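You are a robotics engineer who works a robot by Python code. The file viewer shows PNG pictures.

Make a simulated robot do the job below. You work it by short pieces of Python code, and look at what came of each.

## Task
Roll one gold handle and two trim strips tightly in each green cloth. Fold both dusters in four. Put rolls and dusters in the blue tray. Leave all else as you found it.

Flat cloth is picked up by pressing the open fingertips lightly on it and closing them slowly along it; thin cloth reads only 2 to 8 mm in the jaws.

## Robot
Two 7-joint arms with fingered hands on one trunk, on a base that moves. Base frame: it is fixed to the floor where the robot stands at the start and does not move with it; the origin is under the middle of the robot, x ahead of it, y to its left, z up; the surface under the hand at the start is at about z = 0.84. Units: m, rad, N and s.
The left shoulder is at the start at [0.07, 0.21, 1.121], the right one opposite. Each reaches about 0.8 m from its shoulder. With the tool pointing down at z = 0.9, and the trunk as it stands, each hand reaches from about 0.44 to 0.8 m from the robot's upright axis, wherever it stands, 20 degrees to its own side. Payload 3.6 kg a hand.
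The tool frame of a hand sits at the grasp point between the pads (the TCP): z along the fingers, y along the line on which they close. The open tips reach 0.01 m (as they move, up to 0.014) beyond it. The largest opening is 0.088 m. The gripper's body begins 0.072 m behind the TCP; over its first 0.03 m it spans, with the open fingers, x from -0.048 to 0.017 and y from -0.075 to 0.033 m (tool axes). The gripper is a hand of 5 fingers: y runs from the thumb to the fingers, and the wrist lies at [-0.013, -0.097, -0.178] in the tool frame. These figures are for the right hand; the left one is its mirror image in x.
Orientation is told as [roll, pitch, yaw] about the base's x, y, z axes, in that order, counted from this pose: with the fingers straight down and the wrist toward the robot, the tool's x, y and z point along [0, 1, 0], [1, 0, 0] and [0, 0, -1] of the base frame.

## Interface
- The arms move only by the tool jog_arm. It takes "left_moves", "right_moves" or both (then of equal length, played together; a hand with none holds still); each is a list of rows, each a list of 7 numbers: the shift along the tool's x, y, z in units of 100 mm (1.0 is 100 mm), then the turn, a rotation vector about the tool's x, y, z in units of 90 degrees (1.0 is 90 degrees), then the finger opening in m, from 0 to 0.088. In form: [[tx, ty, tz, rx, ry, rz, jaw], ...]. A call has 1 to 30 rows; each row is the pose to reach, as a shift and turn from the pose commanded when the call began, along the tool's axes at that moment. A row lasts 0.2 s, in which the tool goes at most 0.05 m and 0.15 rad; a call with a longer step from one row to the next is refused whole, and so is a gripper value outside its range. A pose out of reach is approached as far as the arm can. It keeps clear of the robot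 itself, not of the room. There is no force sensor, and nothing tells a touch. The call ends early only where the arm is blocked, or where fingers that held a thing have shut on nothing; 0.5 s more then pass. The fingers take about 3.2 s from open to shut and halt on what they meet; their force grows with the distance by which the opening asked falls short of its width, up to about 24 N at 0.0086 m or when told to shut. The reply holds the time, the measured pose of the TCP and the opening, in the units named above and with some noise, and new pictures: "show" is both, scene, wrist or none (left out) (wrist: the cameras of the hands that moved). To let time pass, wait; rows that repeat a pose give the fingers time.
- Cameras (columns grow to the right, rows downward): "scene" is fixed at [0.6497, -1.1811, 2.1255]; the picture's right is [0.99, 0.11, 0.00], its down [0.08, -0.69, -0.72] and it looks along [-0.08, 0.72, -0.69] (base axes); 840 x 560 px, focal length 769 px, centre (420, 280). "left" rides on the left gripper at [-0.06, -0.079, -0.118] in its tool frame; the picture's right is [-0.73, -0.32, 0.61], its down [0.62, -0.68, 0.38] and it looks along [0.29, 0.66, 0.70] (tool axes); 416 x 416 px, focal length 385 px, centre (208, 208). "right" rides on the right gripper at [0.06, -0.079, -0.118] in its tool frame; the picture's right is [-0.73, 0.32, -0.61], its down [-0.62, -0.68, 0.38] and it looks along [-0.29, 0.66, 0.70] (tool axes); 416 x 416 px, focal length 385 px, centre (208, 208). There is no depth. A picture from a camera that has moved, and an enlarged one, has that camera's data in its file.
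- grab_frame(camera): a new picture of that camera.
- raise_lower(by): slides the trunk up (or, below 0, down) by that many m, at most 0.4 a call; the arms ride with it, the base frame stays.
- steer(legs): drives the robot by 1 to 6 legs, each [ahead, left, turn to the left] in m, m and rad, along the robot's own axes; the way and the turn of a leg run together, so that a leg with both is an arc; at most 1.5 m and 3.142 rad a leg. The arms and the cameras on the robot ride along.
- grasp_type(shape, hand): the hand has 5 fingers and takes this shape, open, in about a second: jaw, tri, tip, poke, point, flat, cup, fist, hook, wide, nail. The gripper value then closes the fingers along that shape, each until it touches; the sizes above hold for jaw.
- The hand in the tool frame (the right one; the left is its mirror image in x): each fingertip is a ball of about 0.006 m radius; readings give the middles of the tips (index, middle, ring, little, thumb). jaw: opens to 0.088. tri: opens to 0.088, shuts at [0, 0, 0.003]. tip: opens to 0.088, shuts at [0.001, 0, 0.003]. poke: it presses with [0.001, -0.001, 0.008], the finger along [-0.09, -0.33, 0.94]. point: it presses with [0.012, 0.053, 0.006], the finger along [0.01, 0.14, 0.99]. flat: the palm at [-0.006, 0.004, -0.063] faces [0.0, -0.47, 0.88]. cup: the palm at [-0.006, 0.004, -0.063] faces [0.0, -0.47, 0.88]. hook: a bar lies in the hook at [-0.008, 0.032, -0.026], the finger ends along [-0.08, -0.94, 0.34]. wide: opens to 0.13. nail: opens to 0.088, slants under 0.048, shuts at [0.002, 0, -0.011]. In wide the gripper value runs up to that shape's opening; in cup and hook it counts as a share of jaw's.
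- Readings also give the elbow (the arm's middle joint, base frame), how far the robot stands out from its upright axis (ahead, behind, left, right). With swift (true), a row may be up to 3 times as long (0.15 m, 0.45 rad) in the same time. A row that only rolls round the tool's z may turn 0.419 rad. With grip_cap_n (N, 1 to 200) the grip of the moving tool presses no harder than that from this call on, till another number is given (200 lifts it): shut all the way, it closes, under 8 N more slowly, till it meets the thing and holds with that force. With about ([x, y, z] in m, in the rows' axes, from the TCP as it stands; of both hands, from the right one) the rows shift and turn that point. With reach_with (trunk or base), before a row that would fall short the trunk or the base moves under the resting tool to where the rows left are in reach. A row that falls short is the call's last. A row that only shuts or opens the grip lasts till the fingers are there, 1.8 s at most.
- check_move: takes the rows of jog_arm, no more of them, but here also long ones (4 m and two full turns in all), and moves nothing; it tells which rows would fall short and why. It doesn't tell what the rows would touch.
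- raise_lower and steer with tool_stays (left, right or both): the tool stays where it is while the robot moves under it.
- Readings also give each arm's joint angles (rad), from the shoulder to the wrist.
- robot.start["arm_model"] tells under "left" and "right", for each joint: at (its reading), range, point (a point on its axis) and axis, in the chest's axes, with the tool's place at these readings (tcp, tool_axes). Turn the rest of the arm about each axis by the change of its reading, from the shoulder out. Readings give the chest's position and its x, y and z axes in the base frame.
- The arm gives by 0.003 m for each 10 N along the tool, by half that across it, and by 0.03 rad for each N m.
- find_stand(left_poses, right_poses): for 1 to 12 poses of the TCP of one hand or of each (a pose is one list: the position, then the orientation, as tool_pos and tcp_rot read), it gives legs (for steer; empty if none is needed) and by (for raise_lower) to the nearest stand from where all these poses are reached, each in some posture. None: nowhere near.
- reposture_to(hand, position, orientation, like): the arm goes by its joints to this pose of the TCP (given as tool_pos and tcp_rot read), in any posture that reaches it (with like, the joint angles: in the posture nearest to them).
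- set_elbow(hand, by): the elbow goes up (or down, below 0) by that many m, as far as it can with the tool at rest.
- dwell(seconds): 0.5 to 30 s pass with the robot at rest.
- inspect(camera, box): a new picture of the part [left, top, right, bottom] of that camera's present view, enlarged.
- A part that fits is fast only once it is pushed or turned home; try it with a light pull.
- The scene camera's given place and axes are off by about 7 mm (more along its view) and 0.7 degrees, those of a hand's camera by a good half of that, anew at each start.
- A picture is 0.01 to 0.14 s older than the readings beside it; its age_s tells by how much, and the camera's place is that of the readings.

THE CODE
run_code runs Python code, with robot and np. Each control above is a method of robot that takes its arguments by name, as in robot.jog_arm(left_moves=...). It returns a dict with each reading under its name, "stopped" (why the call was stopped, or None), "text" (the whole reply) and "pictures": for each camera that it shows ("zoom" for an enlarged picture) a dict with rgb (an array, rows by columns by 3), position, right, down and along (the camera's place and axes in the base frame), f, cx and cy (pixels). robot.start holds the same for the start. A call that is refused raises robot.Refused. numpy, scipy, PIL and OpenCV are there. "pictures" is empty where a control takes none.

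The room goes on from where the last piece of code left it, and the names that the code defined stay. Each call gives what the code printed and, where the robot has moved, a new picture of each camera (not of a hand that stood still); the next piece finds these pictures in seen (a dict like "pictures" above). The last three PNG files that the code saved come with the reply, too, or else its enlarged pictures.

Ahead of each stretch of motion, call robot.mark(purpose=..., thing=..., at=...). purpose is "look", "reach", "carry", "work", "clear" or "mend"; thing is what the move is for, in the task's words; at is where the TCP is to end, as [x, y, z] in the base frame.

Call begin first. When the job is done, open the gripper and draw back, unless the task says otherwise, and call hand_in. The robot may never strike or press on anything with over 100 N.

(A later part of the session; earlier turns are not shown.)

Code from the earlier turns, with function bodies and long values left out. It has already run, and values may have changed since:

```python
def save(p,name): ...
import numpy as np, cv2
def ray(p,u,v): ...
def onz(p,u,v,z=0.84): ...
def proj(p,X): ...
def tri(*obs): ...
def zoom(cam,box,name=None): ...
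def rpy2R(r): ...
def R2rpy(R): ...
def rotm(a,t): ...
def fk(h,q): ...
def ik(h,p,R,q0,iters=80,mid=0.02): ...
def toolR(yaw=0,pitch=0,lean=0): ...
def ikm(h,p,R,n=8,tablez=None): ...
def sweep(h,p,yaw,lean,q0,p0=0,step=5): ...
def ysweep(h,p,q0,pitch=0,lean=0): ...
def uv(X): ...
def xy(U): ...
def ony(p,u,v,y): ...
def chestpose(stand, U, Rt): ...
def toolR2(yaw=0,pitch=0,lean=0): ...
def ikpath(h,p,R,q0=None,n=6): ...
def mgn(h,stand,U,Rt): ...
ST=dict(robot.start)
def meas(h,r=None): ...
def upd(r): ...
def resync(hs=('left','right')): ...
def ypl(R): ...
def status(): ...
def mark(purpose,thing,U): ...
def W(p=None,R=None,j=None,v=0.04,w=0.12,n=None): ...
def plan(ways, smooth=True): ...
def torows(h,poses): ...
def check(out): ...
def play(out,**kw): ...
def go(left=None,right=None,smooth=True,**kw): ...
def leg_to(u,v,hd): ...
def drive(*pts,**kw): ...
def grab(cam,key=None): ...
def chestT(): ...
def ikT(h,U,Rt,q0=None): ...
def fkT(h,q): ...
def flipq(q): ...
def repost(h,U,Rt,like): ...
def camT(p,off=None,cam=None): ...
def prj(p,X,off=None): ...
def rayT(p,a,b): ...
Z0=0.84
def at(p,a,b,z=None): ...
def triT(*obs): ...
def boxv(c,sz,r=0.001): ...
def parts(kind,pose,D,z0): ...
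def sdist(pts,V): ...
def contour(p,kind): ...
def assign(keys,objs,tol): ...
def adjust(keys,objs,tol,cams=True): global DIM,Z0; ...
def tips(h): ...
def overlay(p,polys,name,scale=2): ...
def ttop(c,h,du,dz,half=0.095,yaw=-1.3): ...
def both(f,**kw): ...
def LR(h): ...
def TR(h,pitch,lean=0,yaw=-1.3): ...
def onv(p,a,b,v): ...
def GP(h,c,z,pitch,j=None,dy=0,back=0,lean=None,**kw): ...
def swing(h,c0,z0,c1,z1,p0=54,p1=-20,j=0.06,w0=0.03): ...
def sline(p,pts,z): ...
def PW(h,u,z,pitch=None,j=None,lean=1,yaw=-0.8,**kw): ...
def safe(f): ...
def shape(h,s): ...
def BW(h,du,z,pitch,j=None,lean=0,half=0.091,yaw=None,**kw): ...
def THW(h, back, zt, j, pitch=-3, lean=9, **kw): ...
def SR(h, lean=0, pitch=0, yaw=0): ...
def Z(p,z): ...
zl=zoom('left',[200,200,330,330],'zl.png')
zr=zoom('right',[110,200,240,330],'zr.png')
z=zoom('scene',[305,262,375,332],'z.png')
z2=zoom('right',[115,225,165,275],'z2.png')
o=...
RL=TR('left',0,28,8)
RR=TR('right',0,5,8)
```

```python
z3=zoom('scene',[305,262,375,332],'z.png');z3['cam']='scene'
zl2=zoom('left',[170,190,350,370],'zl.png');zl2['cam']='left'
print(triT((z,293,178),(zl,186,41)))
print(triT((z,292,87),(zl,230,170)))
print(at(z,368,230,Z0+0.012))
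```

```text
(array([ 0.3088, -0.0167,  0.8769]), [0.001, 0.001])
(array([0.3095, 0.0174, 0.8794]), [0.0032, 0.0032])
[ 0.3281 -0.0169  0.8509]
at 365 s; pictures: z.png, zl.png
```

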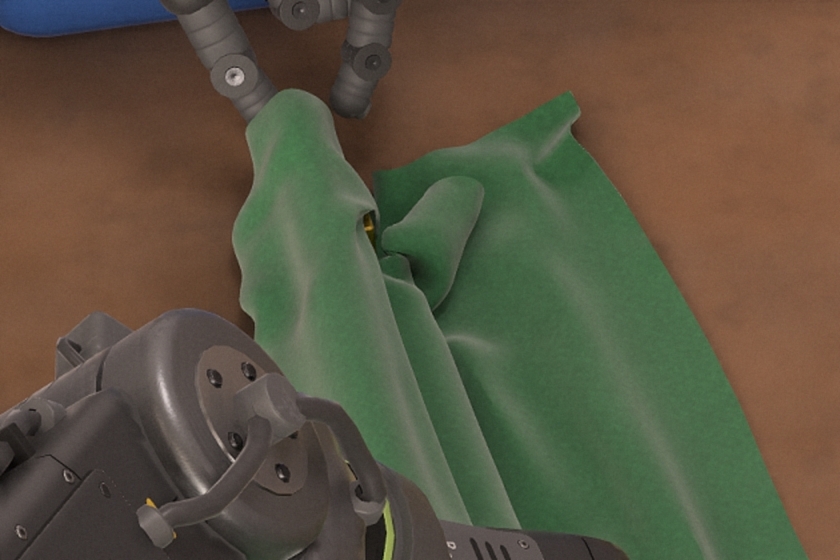

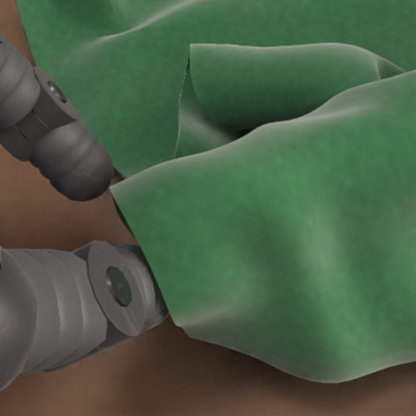

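```python
mark('mend','gold handle',[0.3215,-0.013,0.850])
RL2=TR('left',0,36,8)
go(left=[W([0.317,0.024,0.853],None,0.003,v=0.01),W([0.318,0.008,0.8505],TR('left',0,33,8),0.003,v=0.008),W([0.3195,0.006,0.8505],None,0.030,n=4),W([0.3215,-0.013,0.850],RL2,0.030,v=0.007)],smooth=False)
z3=zoom('scene',[305,262,375,332],'z.png');z3['cam']='scene'
zl2=zoom('left',[130,170,330,370],'zl.png');zl2['cam']='left'
status()
```

```text
t 368.7 stopped None stand [-0.188 -0.104] -1.1 chest z 1.1221
  left [ 0.3209 -0.0126  0.8502] [  8.    0.2 -36. ] w 0.0192 err mm [-0.6  0.4  0.2] 0.2 q [ 1.44  0.96 -1.87  2.09  0.44 -0.71  2.08] elb [0.08 0.33 1.09]
  right [ 0.3451 -0.2315  0.8491] [ 8.  -0.2  5.2] w 0.0059 err mm [0.1 0.5 0.6] 0.3 q [ 1.7   0.73 -2.05  1.92  0.84 -0.85  1.43] elb [ 0.12 -0.51  1.14]
at 369 s; pictures: scene, left, z.png, zl.png
```

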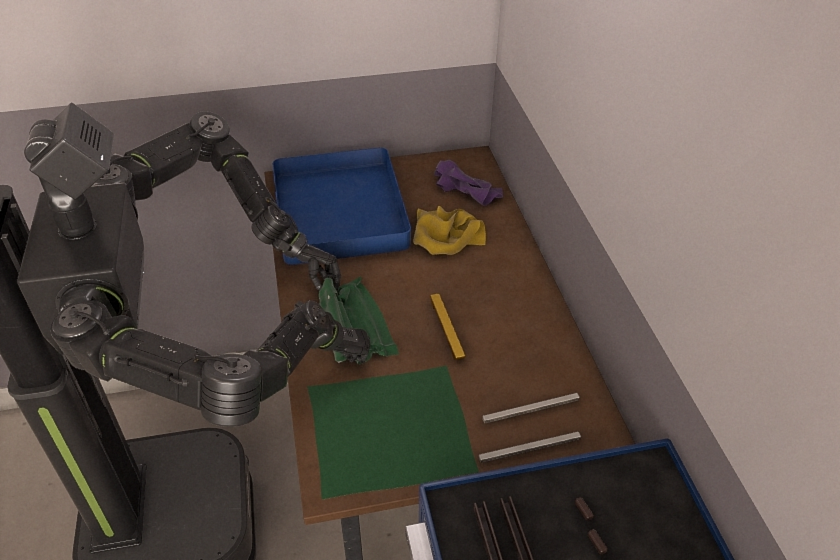

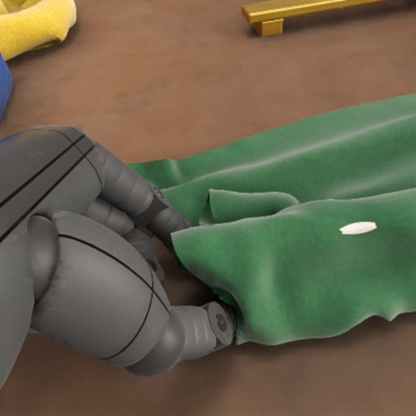

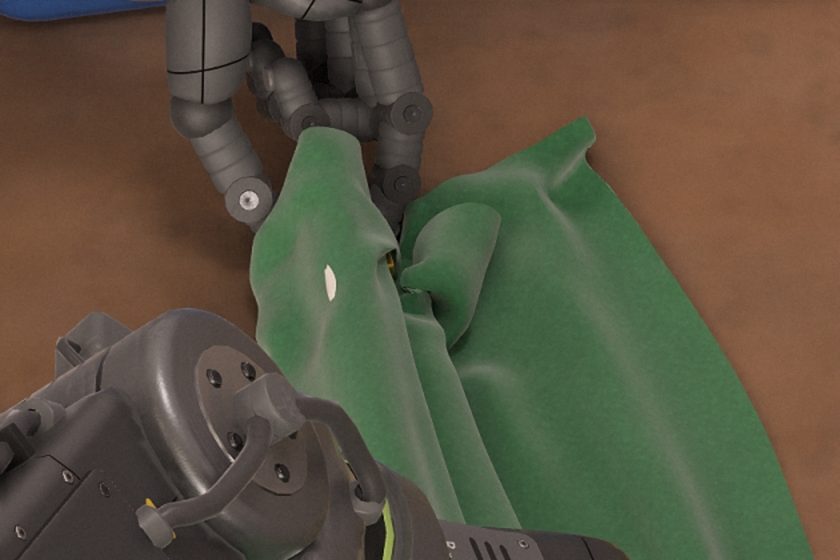

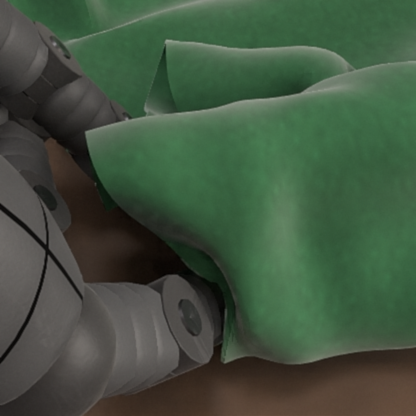

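```python
go(left=[W(j=0.045,n=1)])
status();print(tips('left').round(4))
z3=zoom('scene',[305,262,375,332],'z.png');z3['cam']='scene'
zl2=zoom('left',[130,170,330,370],'zl.png');zl2['cam']='left'
```

```text
t 371.1 stopped None stand [-0.188 -0.104] -1.1 chest z 1.1221
  left [ 0.3207 -0.0128  0.85  ] [  8.1   0.1 -36. ] w 0.035 err mm [-0.8  0.2  0. ] 0.1 q [ 1.43  0.96 -1.87  2.09  0.44 -0.71  2.08] elb [0.08 0.33 1.09]
  right [ 0.3451 -0.2317  0.849 ] [ 8.  -0.2  5.2] w 0.0059 err mm [0.1 0.3 0.5] 0.3 q [ 1.7   0.73 -2.05  1.92  0.84 -0.85  1.43] elb [ 0.12 -0.51  1.14]
[[ 0.3383 -0.012   0.8492]
 [ 0.3137  0.016   0.879 ]
 [ 0.3096  0.0318  0.8764]
 [ 0.3054  0.0411  0.8759]
 [ 0.3001 -0.0174  0.85  ]]
at 371 s; pictures: scene, left, z.png, zl.png
```

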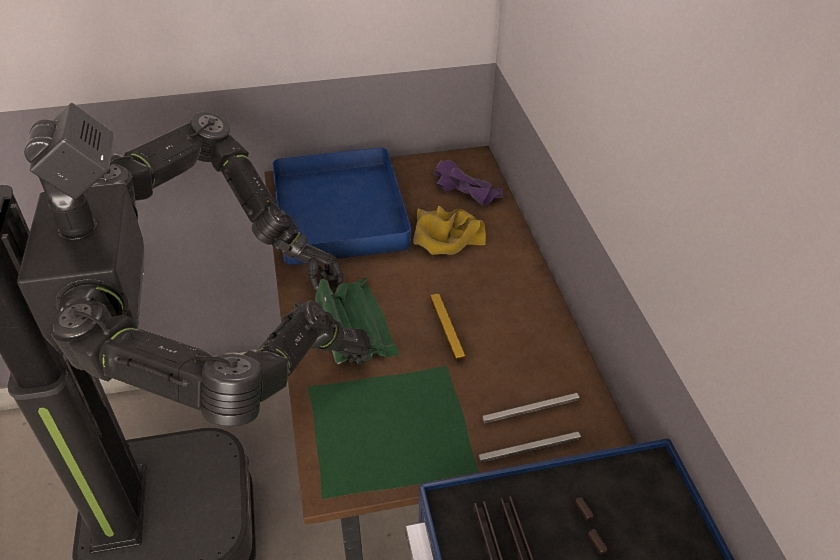

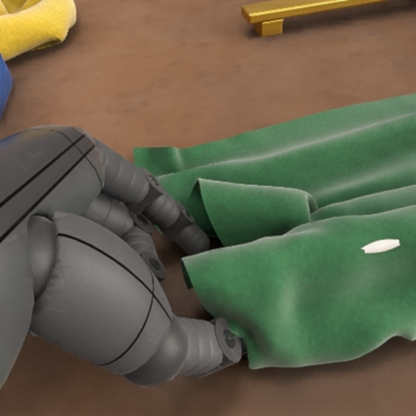

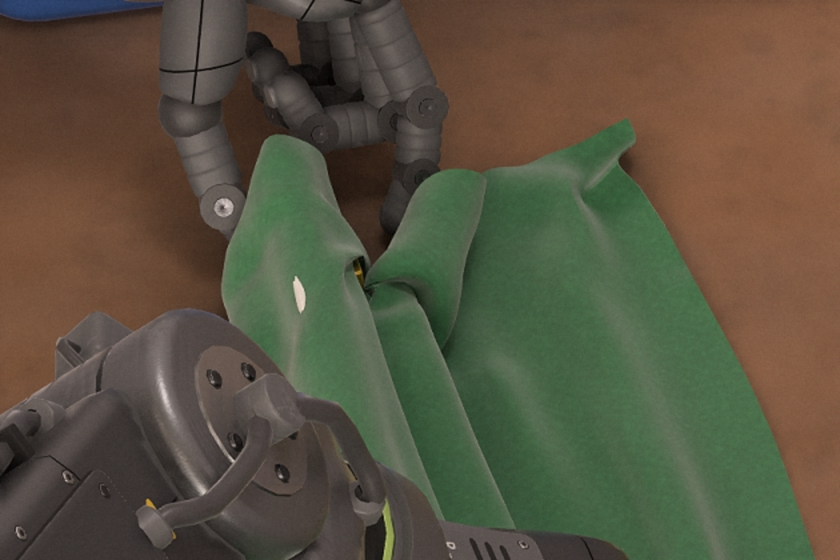

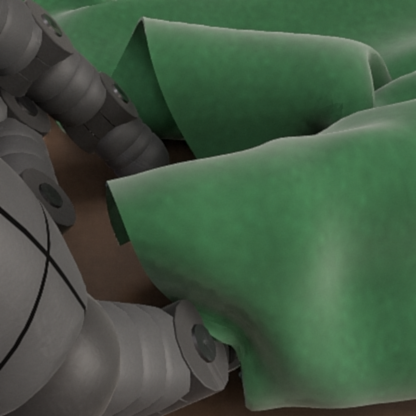

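```python
for c in [(322,150),(300,138),(275,135)]: print(c,triT((z3,*c),(zl2,107,181)))
lp=grab('left');print('lens',triT((z3,298,293),(lp,380,246)))
print('curl',triT((z3,450,169),(zl2,145,19)),triT((z3,485,173),(zl2,145,19)))
print('corner',triT((z3,630,120),(lp,134,149)))
print('gold',at(z3,358,268,0.851),at(z3,358,268,0.86))
zb=zoom('scene',[285,255,435,378],'z.png');zb['cam']='scene'
rp=grab('right');save(rp,'r.png')
```

```text
(322, 150) (array([ 0.3181, -0.0045,  0.8745]), [0.0002, 0.0002])
(300, 138) (array([ 0.3124, -0.0049,  0.8815]), [0.0007, 0.0007])
(275, 135) (array([ 0.3064, -0.0058,  0.8869]), [0.0025, 0.0025])
lens (array([ 0.3037, -0.0662,  0.879 ]), [0.0008, 0.0008])
curl (array([ 0.3547, -0.0176,  0.8728]), [0.0012, 0.0012]) (array([ 0.3638, -0.0173,  0.8666]), [0.0007, 0.0007])
corner (array([0.4118, 0.0117, 0.8516]), [0.0005, 0.0005])
gold [ 0.323  -0.0322  0.851 ] [ 0.3224 -0.0413  0.86  ]
at 372 s; pictures: z.png, r.png
```

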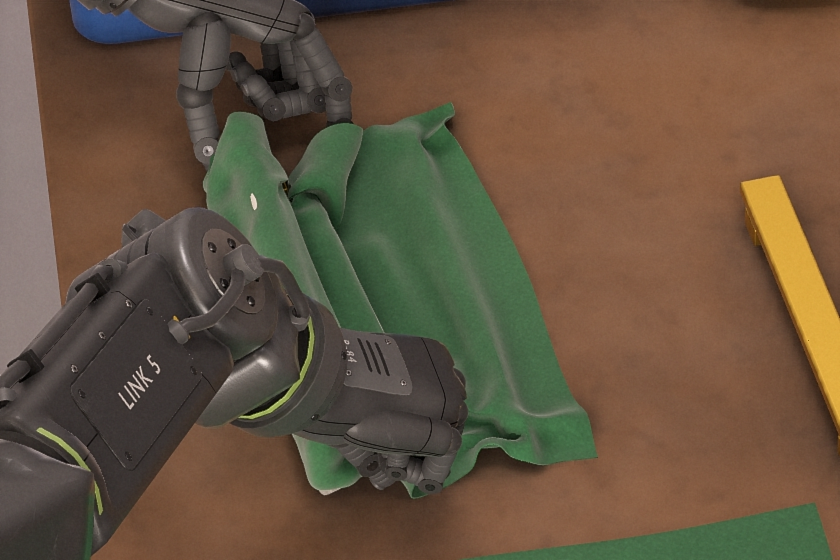

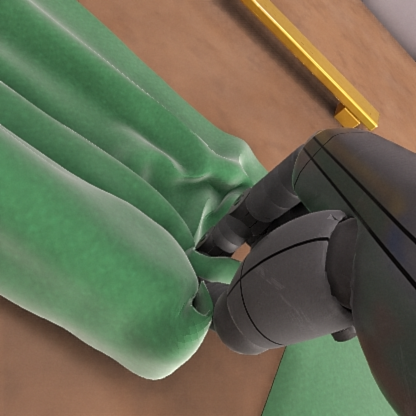

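```python
print([at(zb,*c).round(3) for c in[(490,180),(520,250),(545,320),(580,400),(597,458),(400,280)]])
mark('mend','green cloth',[0.308,-0.015,0.872])
RR=TR('right',-1,3,8);RL=TR('left',0,25,8)
safe(lambda:go(left=[W([0.318,0.004,0.853],None,0.04,n=3),W([0.308,0.014,0.873],RL,0.055,n=3),W([0.3075,-0.014,0.873],None,n=4),W(n=2),W(n=1)],
   right=[W(None,None,0.03,n=3),W([0.35,-0.235,0.895],None,0.04,n=3),W([0.40,-0.14,0.895],RR,0.04),W([0.403,-0.135,0.858]),W([0.403,-0.135,0.852])]))
status()
z3=zoom('scene',[295,255,415,355],'z.png');z3['cam']='scene'
```

```text
[array([ 0.425, -0.039,  0.839]), array([ 0.431, -0.092,  0.839]), array([ 0.434, -0.143,  0.839]), array([ 0.441, -0.2  ,  0.839]), array([ 0.442, -0.238,  0.839]), array([ 0.367, -0.1  ,  0.839])]
t 375.1 stopped None stand [-0.188 -0.104] -1.1 chest z 1.1233
  left [ 0.3074 -0.0134  0.8726] [  8.2   0.1 -25.1] w 0.053 err mm [-0.1  0.6 -0.4] 0.2 q [ 1.56  0.9  -1.89  2.17  0.61 -0.96  1.96] elb [0.1  0.32 1.11]
  right [ 0.403  -0.1344  0.8519] [ 8.  -0.9  3.1] w 0.0387 err mm [-0.   0.6 -0.1] 0.1 q [ 1.66  0.36 -1.99  1.57  0.95 -0.88  1.41] elb [ 0.17 -0.41  1.14]
at 375 s; pictures: scene, right, left, z.png
```

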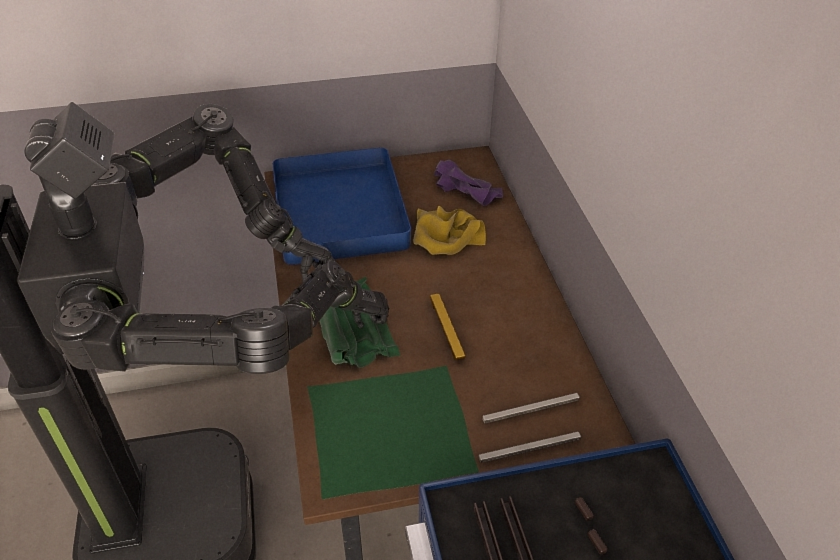

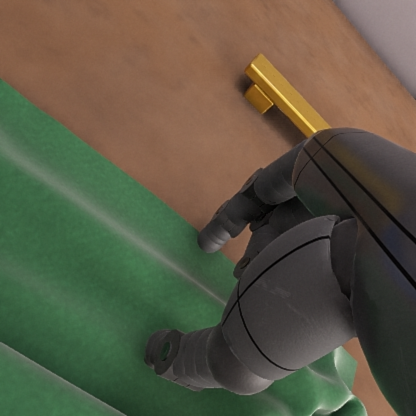

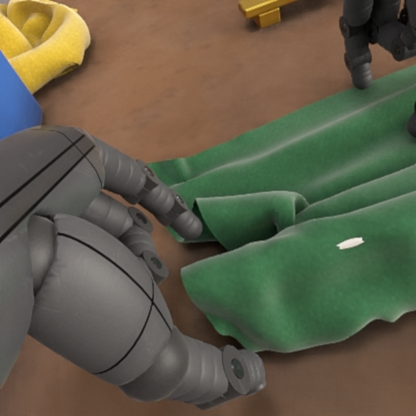

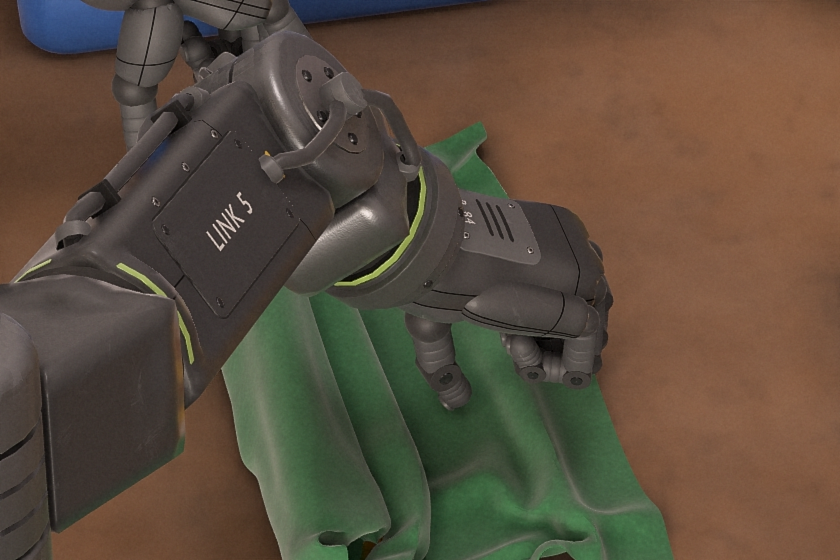

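```python
safe(lambda:go(left=[W([0.3075,-0.015,0.872],None,0.04,n=2),W(j=0.0,n=9),W(n=2)],right=[W([0.398,-0.135,0.8475],n=2),W(j=0.0,n=9),W(n=2)],smooth=False,grip_cap_n=18))
status()
safe(lambda:go(left=[W([0.285,-0.01,0.90],TR('left',0,15,8),v=0.012),W([0.262,-0.005,0.905],None,v=0.012)],right=[W([0.415,-0.135,0.853]),W([0.435,-0.135,0.853])]))
status()
z3=zoom('scene',[285,255,435,378],'z.png');z3['cam']='scene'
```

```text
t 379.6 stopped None stand [-0.188 -0.104] -1.1 chest z 1.1233
  left [ 0.3069 -0.0145  0.8719] [  8.2   0.1 -25.1] w 0.0105 err mm [-0.6  0.5 -0.1] 0.2 q [ 1.56  0.89 -1.89  2.17  0.61 -0.96  1.96] elb [0.1  0.32 1.11]
  right [ 0.398  -0.1342  0.8483] [ 8.  -1.   3.1] w 0.0059 err mm [-0.   0.8  0.8] 0.1 q [ 1.65  0.37 -1.99  1.59  0.93 -0.89  1.43] elb [ 0.17 -0.41  1.14]
t 381.6 stopped None stand [-0.188 -0.104] -1.1 chest z 1.1215
  left [ 0.2627 -0.0042  0.9049] [  8.3   0.2 -15.3] w 0.0065 err mm [ 0.7  0.8 -0.1] 0.5 q [ 1.72  0.88 -1.91  2.35  0.76 -1.22  1.93] elb [0.1  0.32 1.14]
  right [ 0.435  -0.1338  0.8536] [ 8.  -1.1  3. ] w 0.004 err mm [0.  1.2 0.6] 0.1 q [ 1.65  0.31 -1.99  1.41  1.04 -0.83  1.29] elb [ 0.17 -0.39  1.13]
at 382 s; pictures: scene, right, left, z.png
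```

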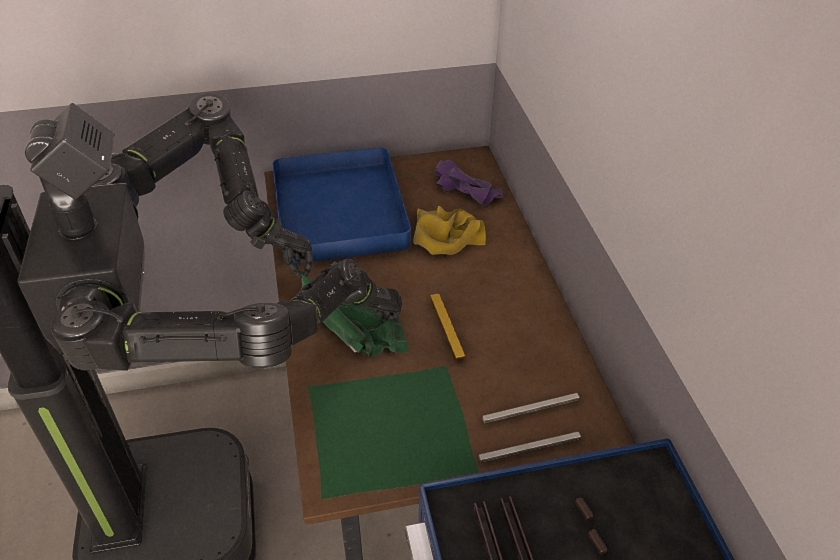

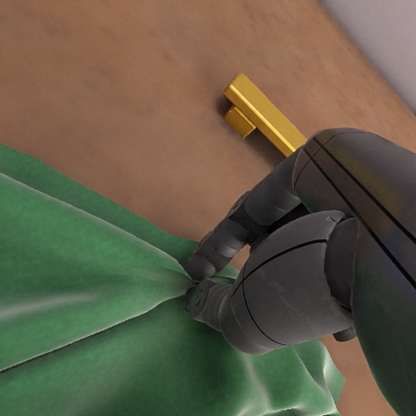

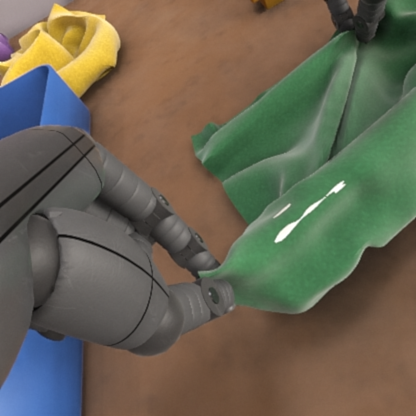

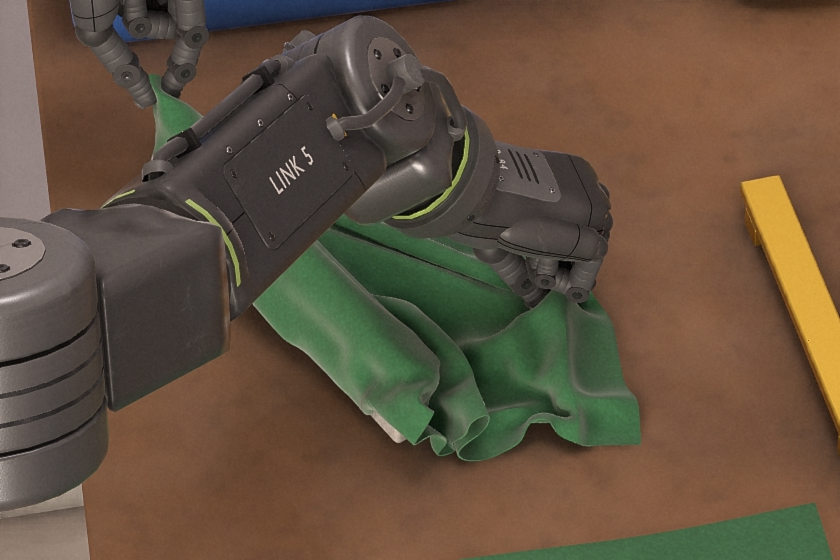

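```python
safe(lambda:go(left=[W([0.26,0.0,0.905],None,n=5)],right=[W([0.466,-0.14,0.856],n=5)],smooth=False))
status()
z3=zoom('scene',[285,255,435,378],'z.png');z3['cam']='scene'
```

```text
t 383.4 stopped None stand [-0.188 -0.104] -1.1 chest z 1.1215
  left [0.2612 0.     0.9046] [  8.3   0.2 -15.3] w 0.0056 err mm [ 1.2  0.  -0.4] 0.5 q [ 1.71  0.9  -1.92  2.36  0.76 -1.22  1.92] elb [0.1  0.32 1.14]
  right [ 0.4651 -0.1385  0.8558] [ 8.1 -1.   3. ] w 0.004 err mm [-0.9  1.5 -0.2] 0.1 q [ 1.62  0.27 -1.96  1.25  1.14 -0.79  1.14] elb [ 0.18 -0.38  1.13]
at 383 s; pictures: scene, right, left, z.png
```

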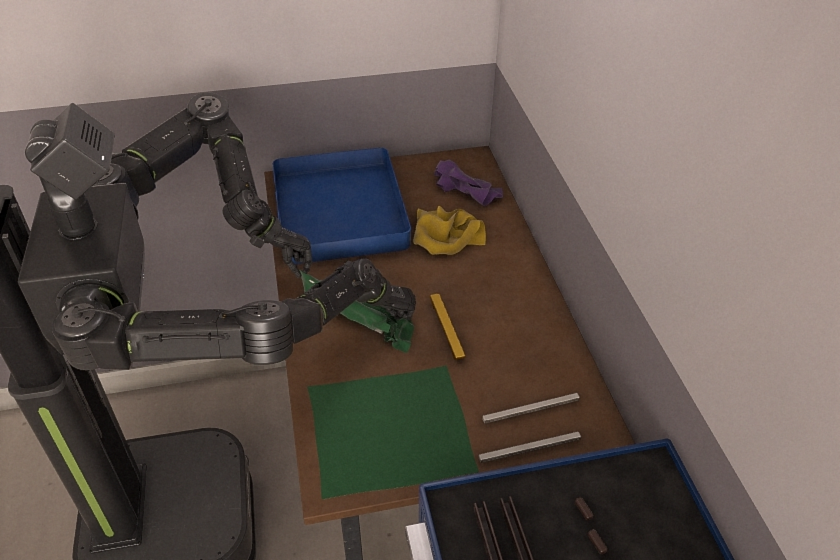

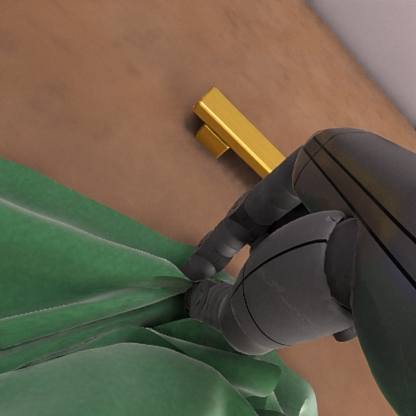

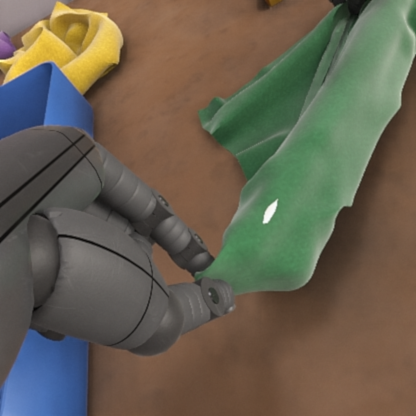

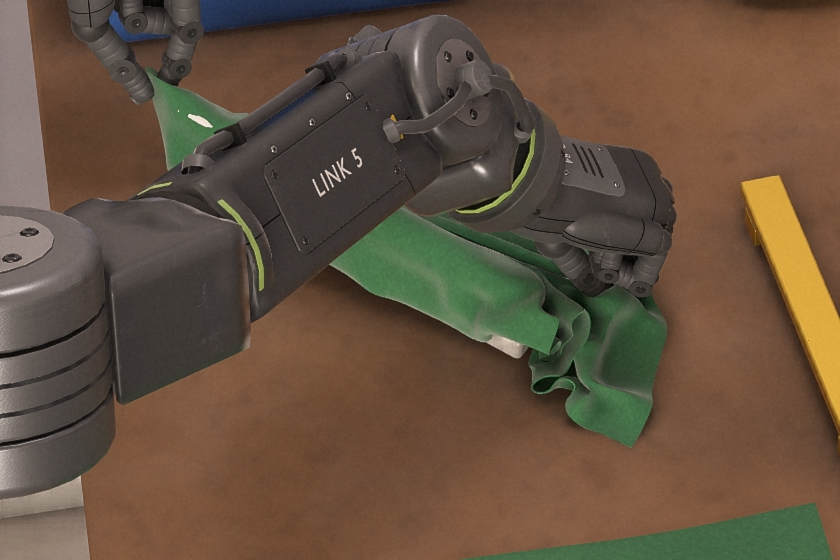

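```python
z4=zoom('scene',[345,300,425,360],'z.png');z4['cam']='scene'
zl=zoom('left',[180,120,380,320],'zl.png');zl['cam']='left'
```

```text
at 386 s; pictures: z.png, zl.png
```

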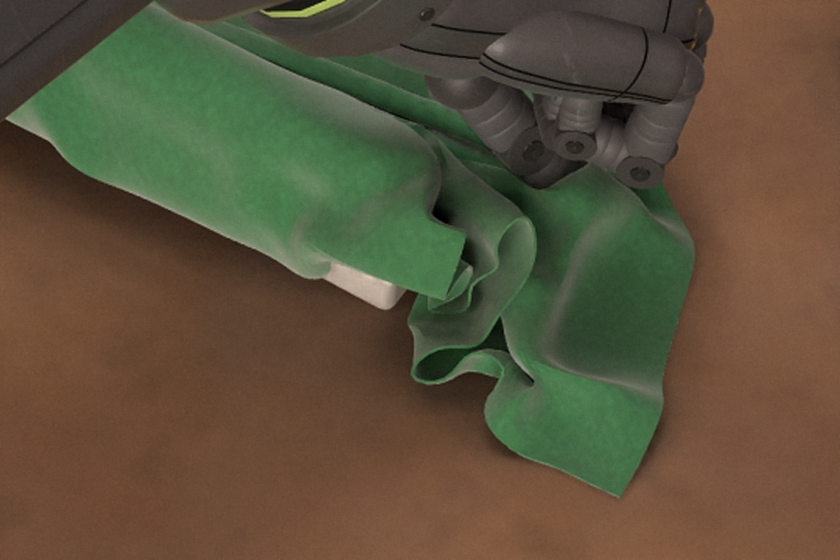

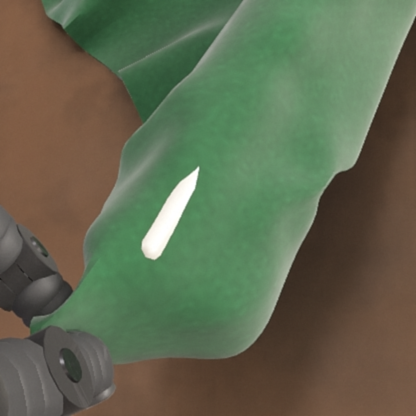

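```python
mark('mend','trim strip',[0.39,-0.25,0.89])
safe(lambda:go(left=[W([0.275,0.0,0.89],None,n=3),W([0.285,0.005,0.872],None,n=3)],right=[W([0.44,-0.165,0.856],n=3),W([0.435,-0.175,0.853],n=3)]))
safe(lambda:go(right=[W(None,None,0.025,n=1),W([0.44,-0.19,0.90],None,0.03,n=2),W([0.41,-0.265,0.90],SR('right',0,-20,30),0.03)]))
status()
z3=zoom('scene',[285,255,435,378],'z.png');z3['cam']='scene'
```

```text
STOP None ['right'] t: 392.3
left_tool_pos: [0.2688, 0.0956, 0.8719]
left_tcp_rot: [-0.265, 0.004, 0.466]
left_grip_width: 0.0056
left_shape: tip
left_fingertips: [[-0.0011, 0.0055, 0.0018], [0.0073, -0.0018, -0.0489], [0.0203, -0.0037, -0.0552], [0.0311, -0.0048, -0.0583], [-0.0015, -0.0058, 0.0007]]
left_joint angles: [1.655, 0.88, -1.965, 2.248, 0.677, -1.121, 1.909]
left_elbow: [-0.003, 0.335, 1.13]
right_tool_pos: [0.4713, -0.1043, 0.9002]
right_tcp_rot: [0.068, -0.295, 1.993]
right_grip_width: 0.0279
right_shape: tip
right_fingertips: [[0.0007, 0.0209, 0.0043], [-0.0073, -0.0023, -0.0395], [-0.021, -0.0061,
t 392.3 stopped None stand [-0.188 -0.104] -1.1 chest z 1.1228
  left [0.2852 0.0054 0.8719] [  8.2   0.2 -15.2] w 0.0056 err mm [ 0.2  0.4 -0.1] 0.4 q [ 1.66  0.88 -1.96  2.25  0.68 -1.12  1.91] elb [0.1  0.32 1.13]
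  right [ 0.4139 -0.2485  0.9002] [ 95.7 -16.9   3.9] w 0.0279 err mm [ 3.9 16.5  0.2] 23.6 q [ 1.56  0.4  -1.97  0.65  2.86 -1.4  -1.68] elb [ 0.16 -0.42  1.11]
t 392.3 stopped None stand [-0.188 -0.104] -1.1 chest z 1.1228
  left [0.2852 0.0054 0.8719] [  8.2   0.2 -15.2] w 0.0056 err mm [ 0.2  0.4 -0.1] 0.4 q [ 1.66  0.88 -1.96  2.25  0.68 -1.12  1.91] elb [0.1  0.32 1.13]
  right [ 0.4139 -0.2485  0.9002] [ 95.7 -16.9   3.9] w 0.0279 err mm [0. 0. 0.] 0.0 q [ 1.56  0.4  -1.97  0.65  2.86 -1.4  -1.68] elb [ 0.16 -0.42  1.11]
at 392 s; pictures: scene, right, left, z.png
```

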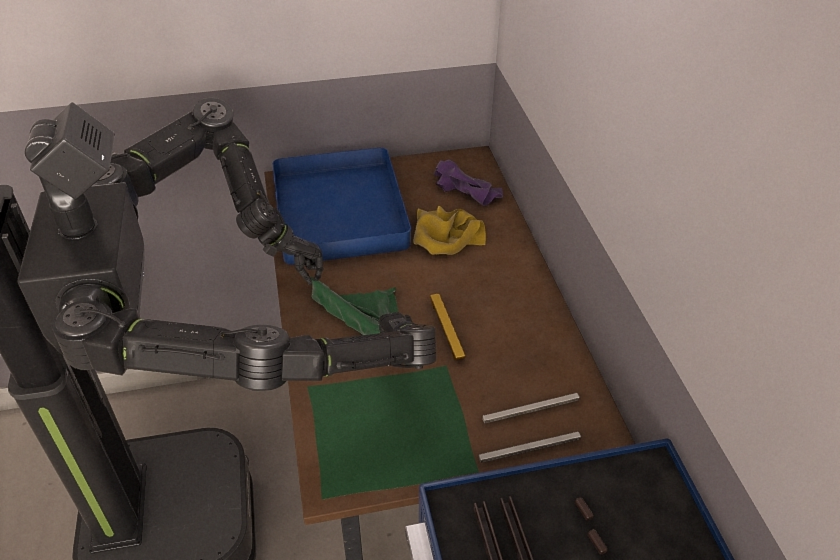

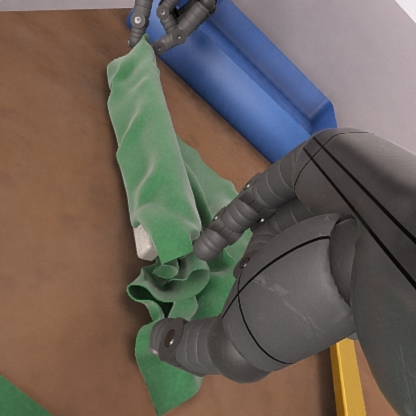

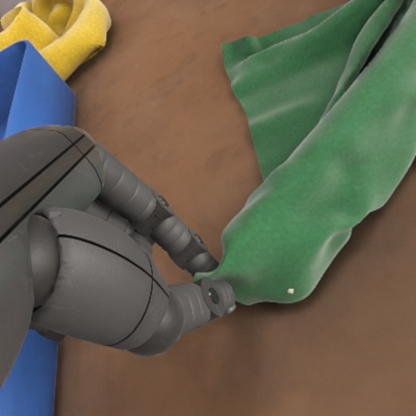

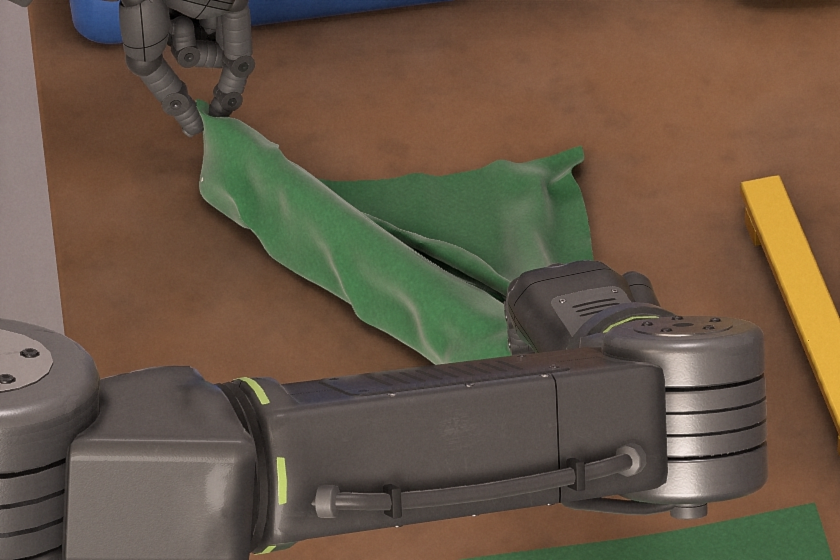

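```python
zr=zoom('right',[115,195,225,305],'zr.png');zr['cam']='right'
rp=grab('right')
for c in[(133,228),(138,257),(152,261),(157,252),(162,263),(192,250),(128,288),(113,150),(108,65)]: print(c,[at(rp,*c,Z0+h).round(3) for h in(0,0.0104,0.02,0.035)])
```

```text
(133, 228) [array([ 0.386, -0.173,  0.839]), array([ 0.385, -0.186,  0.849]), array([ 0.384, -0.198,  0.859]), array([ 0.383, -0.216,  0.874])]
(138, 257) [array([ 0.398, -0.191,  0.839]), array([ 0.397, -0.203,  0.849]), array([ 0.395, -0.213,  0.859]), array([ 0.393, -0.23 ,  0.874])]
(152, 261) [array([ 0.407, -0.186,  0.839]), array([ 0.405, -0.198,  0.849]), array([ 0.403, -0.209,  0.859]), array([ 0.4  , -0.226,  0.874])]
(157, 252) [array([ 0.407, -0.176,  0.839]), array([ 0.405, -0.189,  0.849]), array([ 0.403, -0.201,  0.859]), array([ 0.399, -0.219,  0.874])]
(162, 263) [array([ 0.413, -0.182,  0.839]), array([ 0.41 , -0.194,  0.849]), array([ 0.408, -0.205,  0.859]), array([ 0.404, -0.223,  0.874])]
(192, 250) [array([ 0.427, -0.151,  0.839]), array([ 0.424, -0.165,  0.849]), array([ 0.421, -0.178,  0.859]), array([ 0.415, -0.199,  0.874])]
(128, 288) [array([ 0.403, -0.215,  0.839]), array([ 0.401, -0.225,  0.849]), array([ 0.399, -0.234,  0.859]), array([ 0.397, -0.249,  0.874])]
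(113, 150) [array([ 0.34 , -0.12 ,  0.839]), array([ 0.342, -0.136,  0.849]), array([ 0.344, -0.151,  0.859]), array([ 0.348, -0.175,  0.874])]
(108, 65) [array([ 0.275, -0.013,  0.839]), array([ 0.281, -0.036,  0.849]), array([ 0.287, -0.058,  0.859]), array([ 0.297, -0.092,  0.874])]
at 392 s; pictures: zr.png
```

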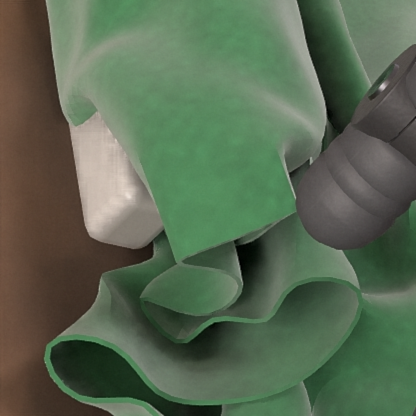

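```python
def idx(h,P,R,j): return np.array(P,float)-R@[0,(j+0.012)/2,0.003]
def thb(h,P,R,j): return np.array(P,float)-R@[0,-(j+0.012)/2,0.003]
RR=TR('right',8,15,33)
o=plan({'right':[W(idx('right',[0.395,-0.205,0.888],RR,0.028),RR,0.028)]})
t=check(o);print(t[:200])
if 'every row' in t:
    play(o);status()
    zr2=zoom('right',[130,170,330,370],'zr.png');zr2['cam']='right'
    z3=zoom('scene',[345,300,425,360],'z.png');z3['cam']='scene'
```

```text
every row is in reach
right fingertips at the last pose, as now bent (base frame): [[0.44, -0.068, 0.887], [0.443, -0.094, 0.93], [0.453, -0.106, 0.934], [0.461, -0.113, 0.936], [0.414, -0.102, 0.893]
t 395.5 stopped None stand [-0.188 -0.104] -1.1 chest z 1.1233
  left [0.2851 0.0052 0.8722] [  8.3   0.2 -15.2] w 0.0056 err mm [0.1 0.2 0.2] 0.4 q [ 1.65  0.88 -1.96  2.25  0.68 -1.12  1.91] elb [0.1  0.32 1.13]
  right [ 0.3793 -0.2165  0.8937] [33.1  7.7 15.1] w 0.0264 err mm [ 0.1 -0.3  0. ] 0.4 q [ 1.89  0.58 -2.22  1.52  2.1  -0.58  0.14] elb [ 0.13 -0.47  1.19]
at 395 s; pictures: scene, right, zr.png, z.png
```

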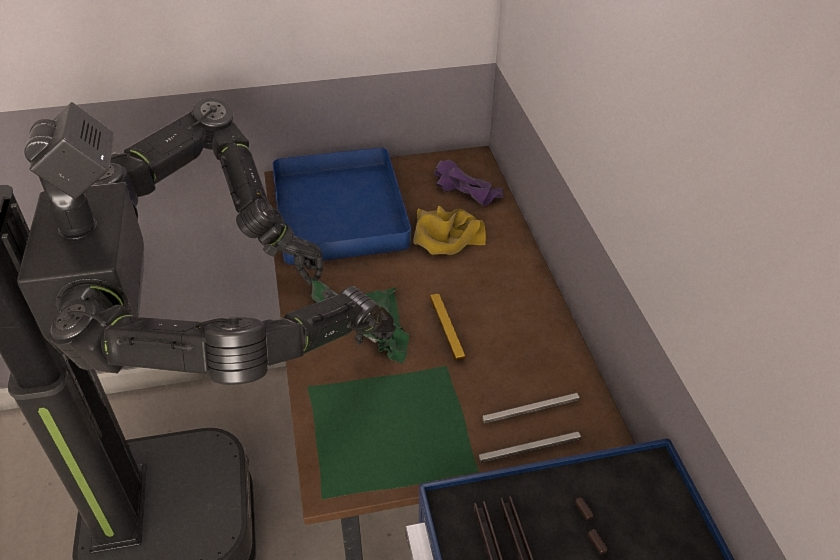

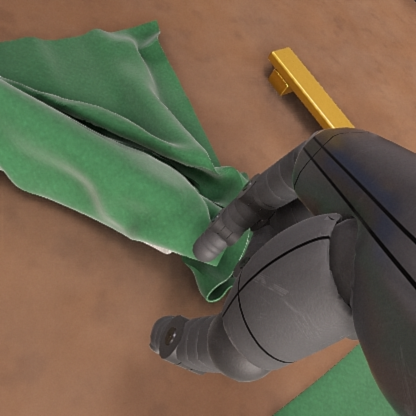

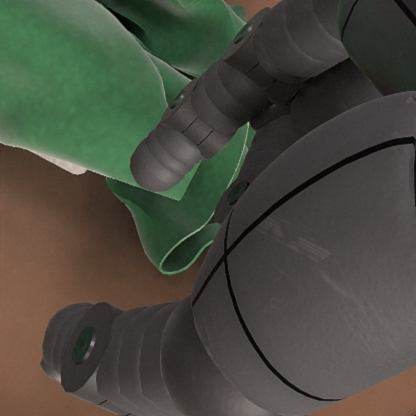

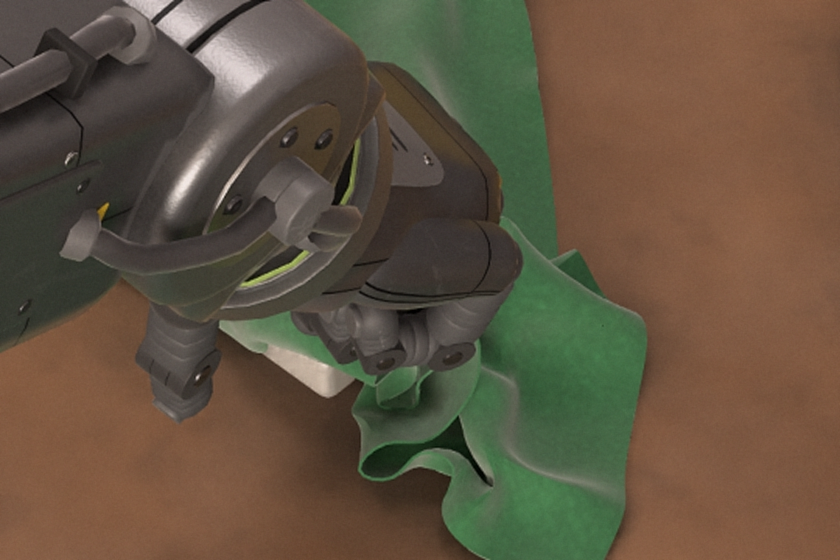

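```python
print('flap corner',triT((zr,181,263),(zr2,179,200)))
print('flap corner2',triT((zr,296,211),(zr2,196,166)))
print('strip rear corner',triT((zr,88,237),(zr2,82,174),(z3,328,397)))
print('strip rear corner',triT((zr,140,248),(zr2,82,174),(z3,328,397)))
print('strip rear corner',triT((zr,95,240),(z3,328,397)),triT((zr,140,248),(z3,355,382)))
print('edge at strip',triT((zr,76,125),(z3,262,352)))
print('margin',triT((zr,48,350),(zr2,162,272),(z3,362,474)))
```

```text
flap corner (array([ 0.4069, -0.2124,  0.8643]), [0.0005, 0.0005])
flap corner2 (array([ 0.4109, -0.2082,  0.8785]), [0.0036, 0.0036])
strip rear corner (array([ 0.3979, -0.1922,  0.841 ]), [0.0012, 0.0003, 0.0014])
strip rear corner (array([ 0.4001, -0.1922,  0.843 ]), [0.0057, 0.0025, 0.0033])
strip rear corner (array([ 0.3994, -0.1851,  0.8341]), [0.0015, 0.0015]) (array([ 0.4051, -0.1894,  0.8426]), [0.0011, 0.0011])
edge at strip (array([ 0.3859, -0.1673,  0.8348]), [0.0012, 0.0012])
margin (array([ 0.4002, -0.2245,  0.8494]), [0.0009, 0.0001, 0.0009])
at 395 s; pictures: none, as the robot has not moved
```

```python
mark('mend','green cloth',[0.34,-0.01,1.125])
o=plan({'left':[W([0.30,0.005,0.96],TR('left',0,10,8),v=0.03),W([0.335,-0.005,1.06],TR('left',-10,5,5),v=0.03),W([0.34,-0.005,1.125],TR('left',-15,5,0),v=0.02)],
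        'right':[W([0.36,-0.30,0.93],TR('right',0,15,25),0.04),W([0.34,-0.38,0.96],TR('right',-10,15,30)),W([0.33,-0.40,0.97],TR('right',-20,20,40))]})
t=check(o);print(t[:300])
if 'every row' in t:
    safe(lambda:play(o));status()
    z3=zoom('scene',[260,160,440,340],'z.png');z3['cam']='scene'
```

```text
every row is in reach
left fingertips at the last pose, as now bent (base frame): [[0.329, 0.104, 1.125], [0.307, 0.11, 1.171], [0.299, 0.123, 1.175], [0.294, 0.132, 1.178], [0.319, 0.101, 1.123]]
right fingertips at the last pose, as now bent (base frame): [[0.449, -0.257, 0.972], [0.449, -0.299, 1
t 398.8 stopped None stand [-0.188 -0.104] -1.1 chest z 1.1231
  left [ 0.3397 -0.0053  1.1249] [  0.2 -15.   -5. ] w 0.0056 err mm [-0.3 -0.3 -0.1] 0.2 q [ 2.29  0.75 -1.9   2.07  1.22 -1.19  1.46] elb [0.07 0.29 1.28]
  right [ 0.3294 -0.4012  0.9687] [ 40.  -20.2  20. ] w 0.0366 err mm [-0.6 -1.2 -1.3] 0.2 q [ 1.69  1.31 -1.82  1.63  2.56 -0.77 -0.83] elb [-0.02 -0.61  1.13]
at 399 s; pictures: scene, right, left, z.png
```

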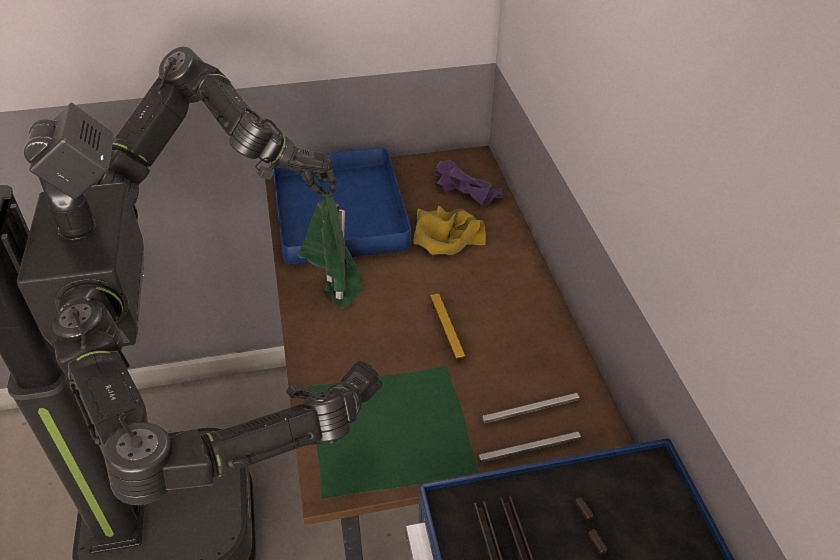

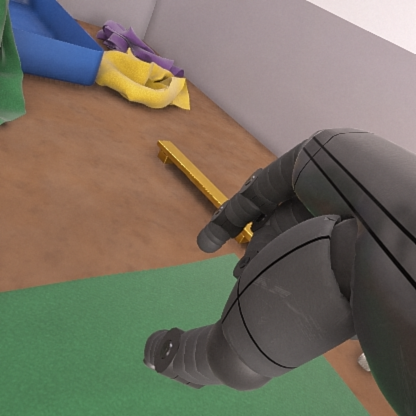

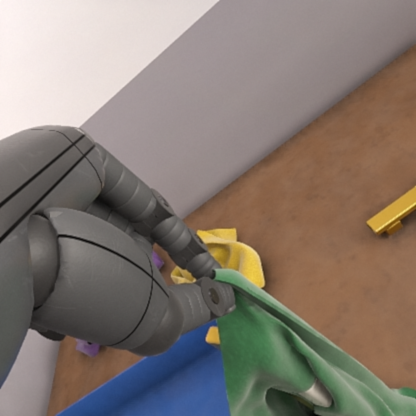

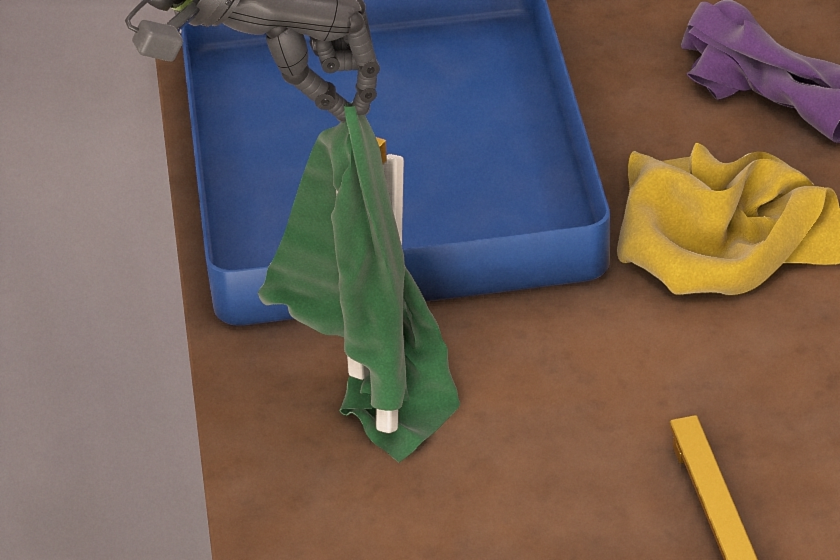

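```python
z3=zoom('scene',[295,185,385,250],'z.png');z3['cam']='scene'
z4=zoom('scene',[295,245,385,310],'z2.png');z4['cam']='scene'
zl=zoom('left',[200,260,416,416],'zl.png');zl['cam']='left'
```

```text
at 402 s; pictures: z.png, z2.png, zl.png
```

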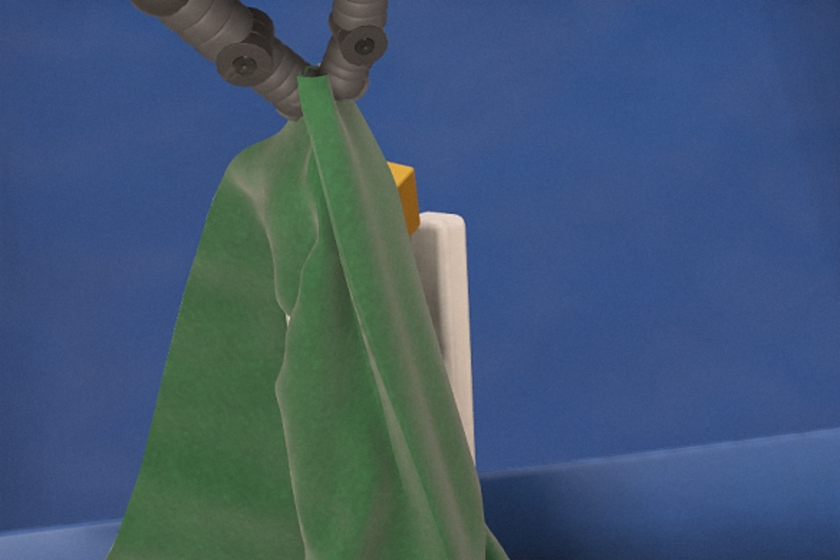

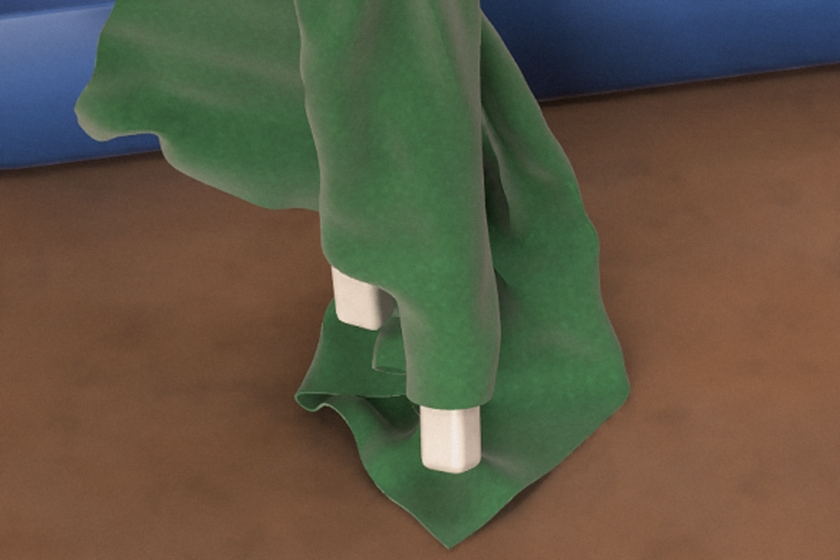

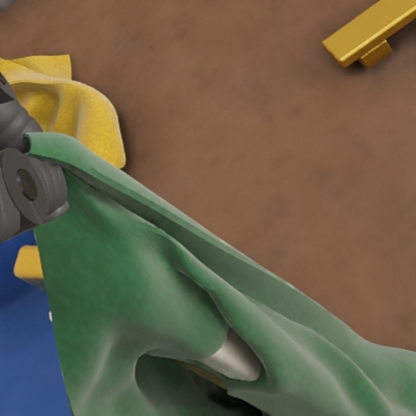

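```python
print([onv(z4,450,470,v).round(3) for v in(0,-0.02,-0.04,-0.06)],at(z4,450,548).round(3))
mark('mend','green cloth',[0.38,-0.245,0.862])
o=plan({'left':[W([0.352,-0.03,1.095],TR('left',-12,3,0),v=0.02),W([0.365,-0.10,1.055],TR('left',-8,0,0),v=0.025),W([0.375,-0.185,0.98],TR('left',-4,0,-5),v=0.03),W([0.38,-0.23,0.90],TR('left',0,0,-10),v=0.025),W([0.38,-0.24,0.865],None,v=0.015)]})
t=check(o);print(t[:300])
if 'every row' in t:
    safe(lambda:play(o));status()
    z3=zoom('scene',[285,255,435,378],'z.png');z3['cam']='scene'
```

```text
[array([0.351, 0.   , 0.799]), array([ 0.35 , -0.02 ,  0.819]), array([ 0.348, -0.04 ,  0.84 ]), array([ 0.346, -0.06 ,  0.86 ])] [ 0.344 -0.069  0.839]
every row is in reach
left fingertips at the last pose, as now bent (base frame): [[0.442, -0.107, 0.863], [0.434, -0.1, 0.914], [0.43, -0.086, 0.92], [0.427, -0.077, 0.924], [0.431, -0.108, 0.864]]
t 405.8 stopped None stand [-0.188 -0.104] -1.1 chest z 1.1235
  left [ 0.379  -0.2403  0.8698] [-9.9 -0.1 -0.2] w 0.0053 err mm [-1.  -0.3  4.8] 0.3 q [ 1.62 -0.05 -1.89  1.28  1.04 -1.08  1.41] elb [0.19 0.05 1.13]
  right [ 0.3281 -0.4002  0.9693] [ 40.  -20.3  20. ] w 0.0366 err mm [-1.9 -0.2 -0.7] 0.3 q [ 1.69  1.3  -1.83  1.63  2.55 -0.77 -0.83] elb [-0.02 -0.61  1.13]
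at 406 s; pictures: scene, left, z.png
```

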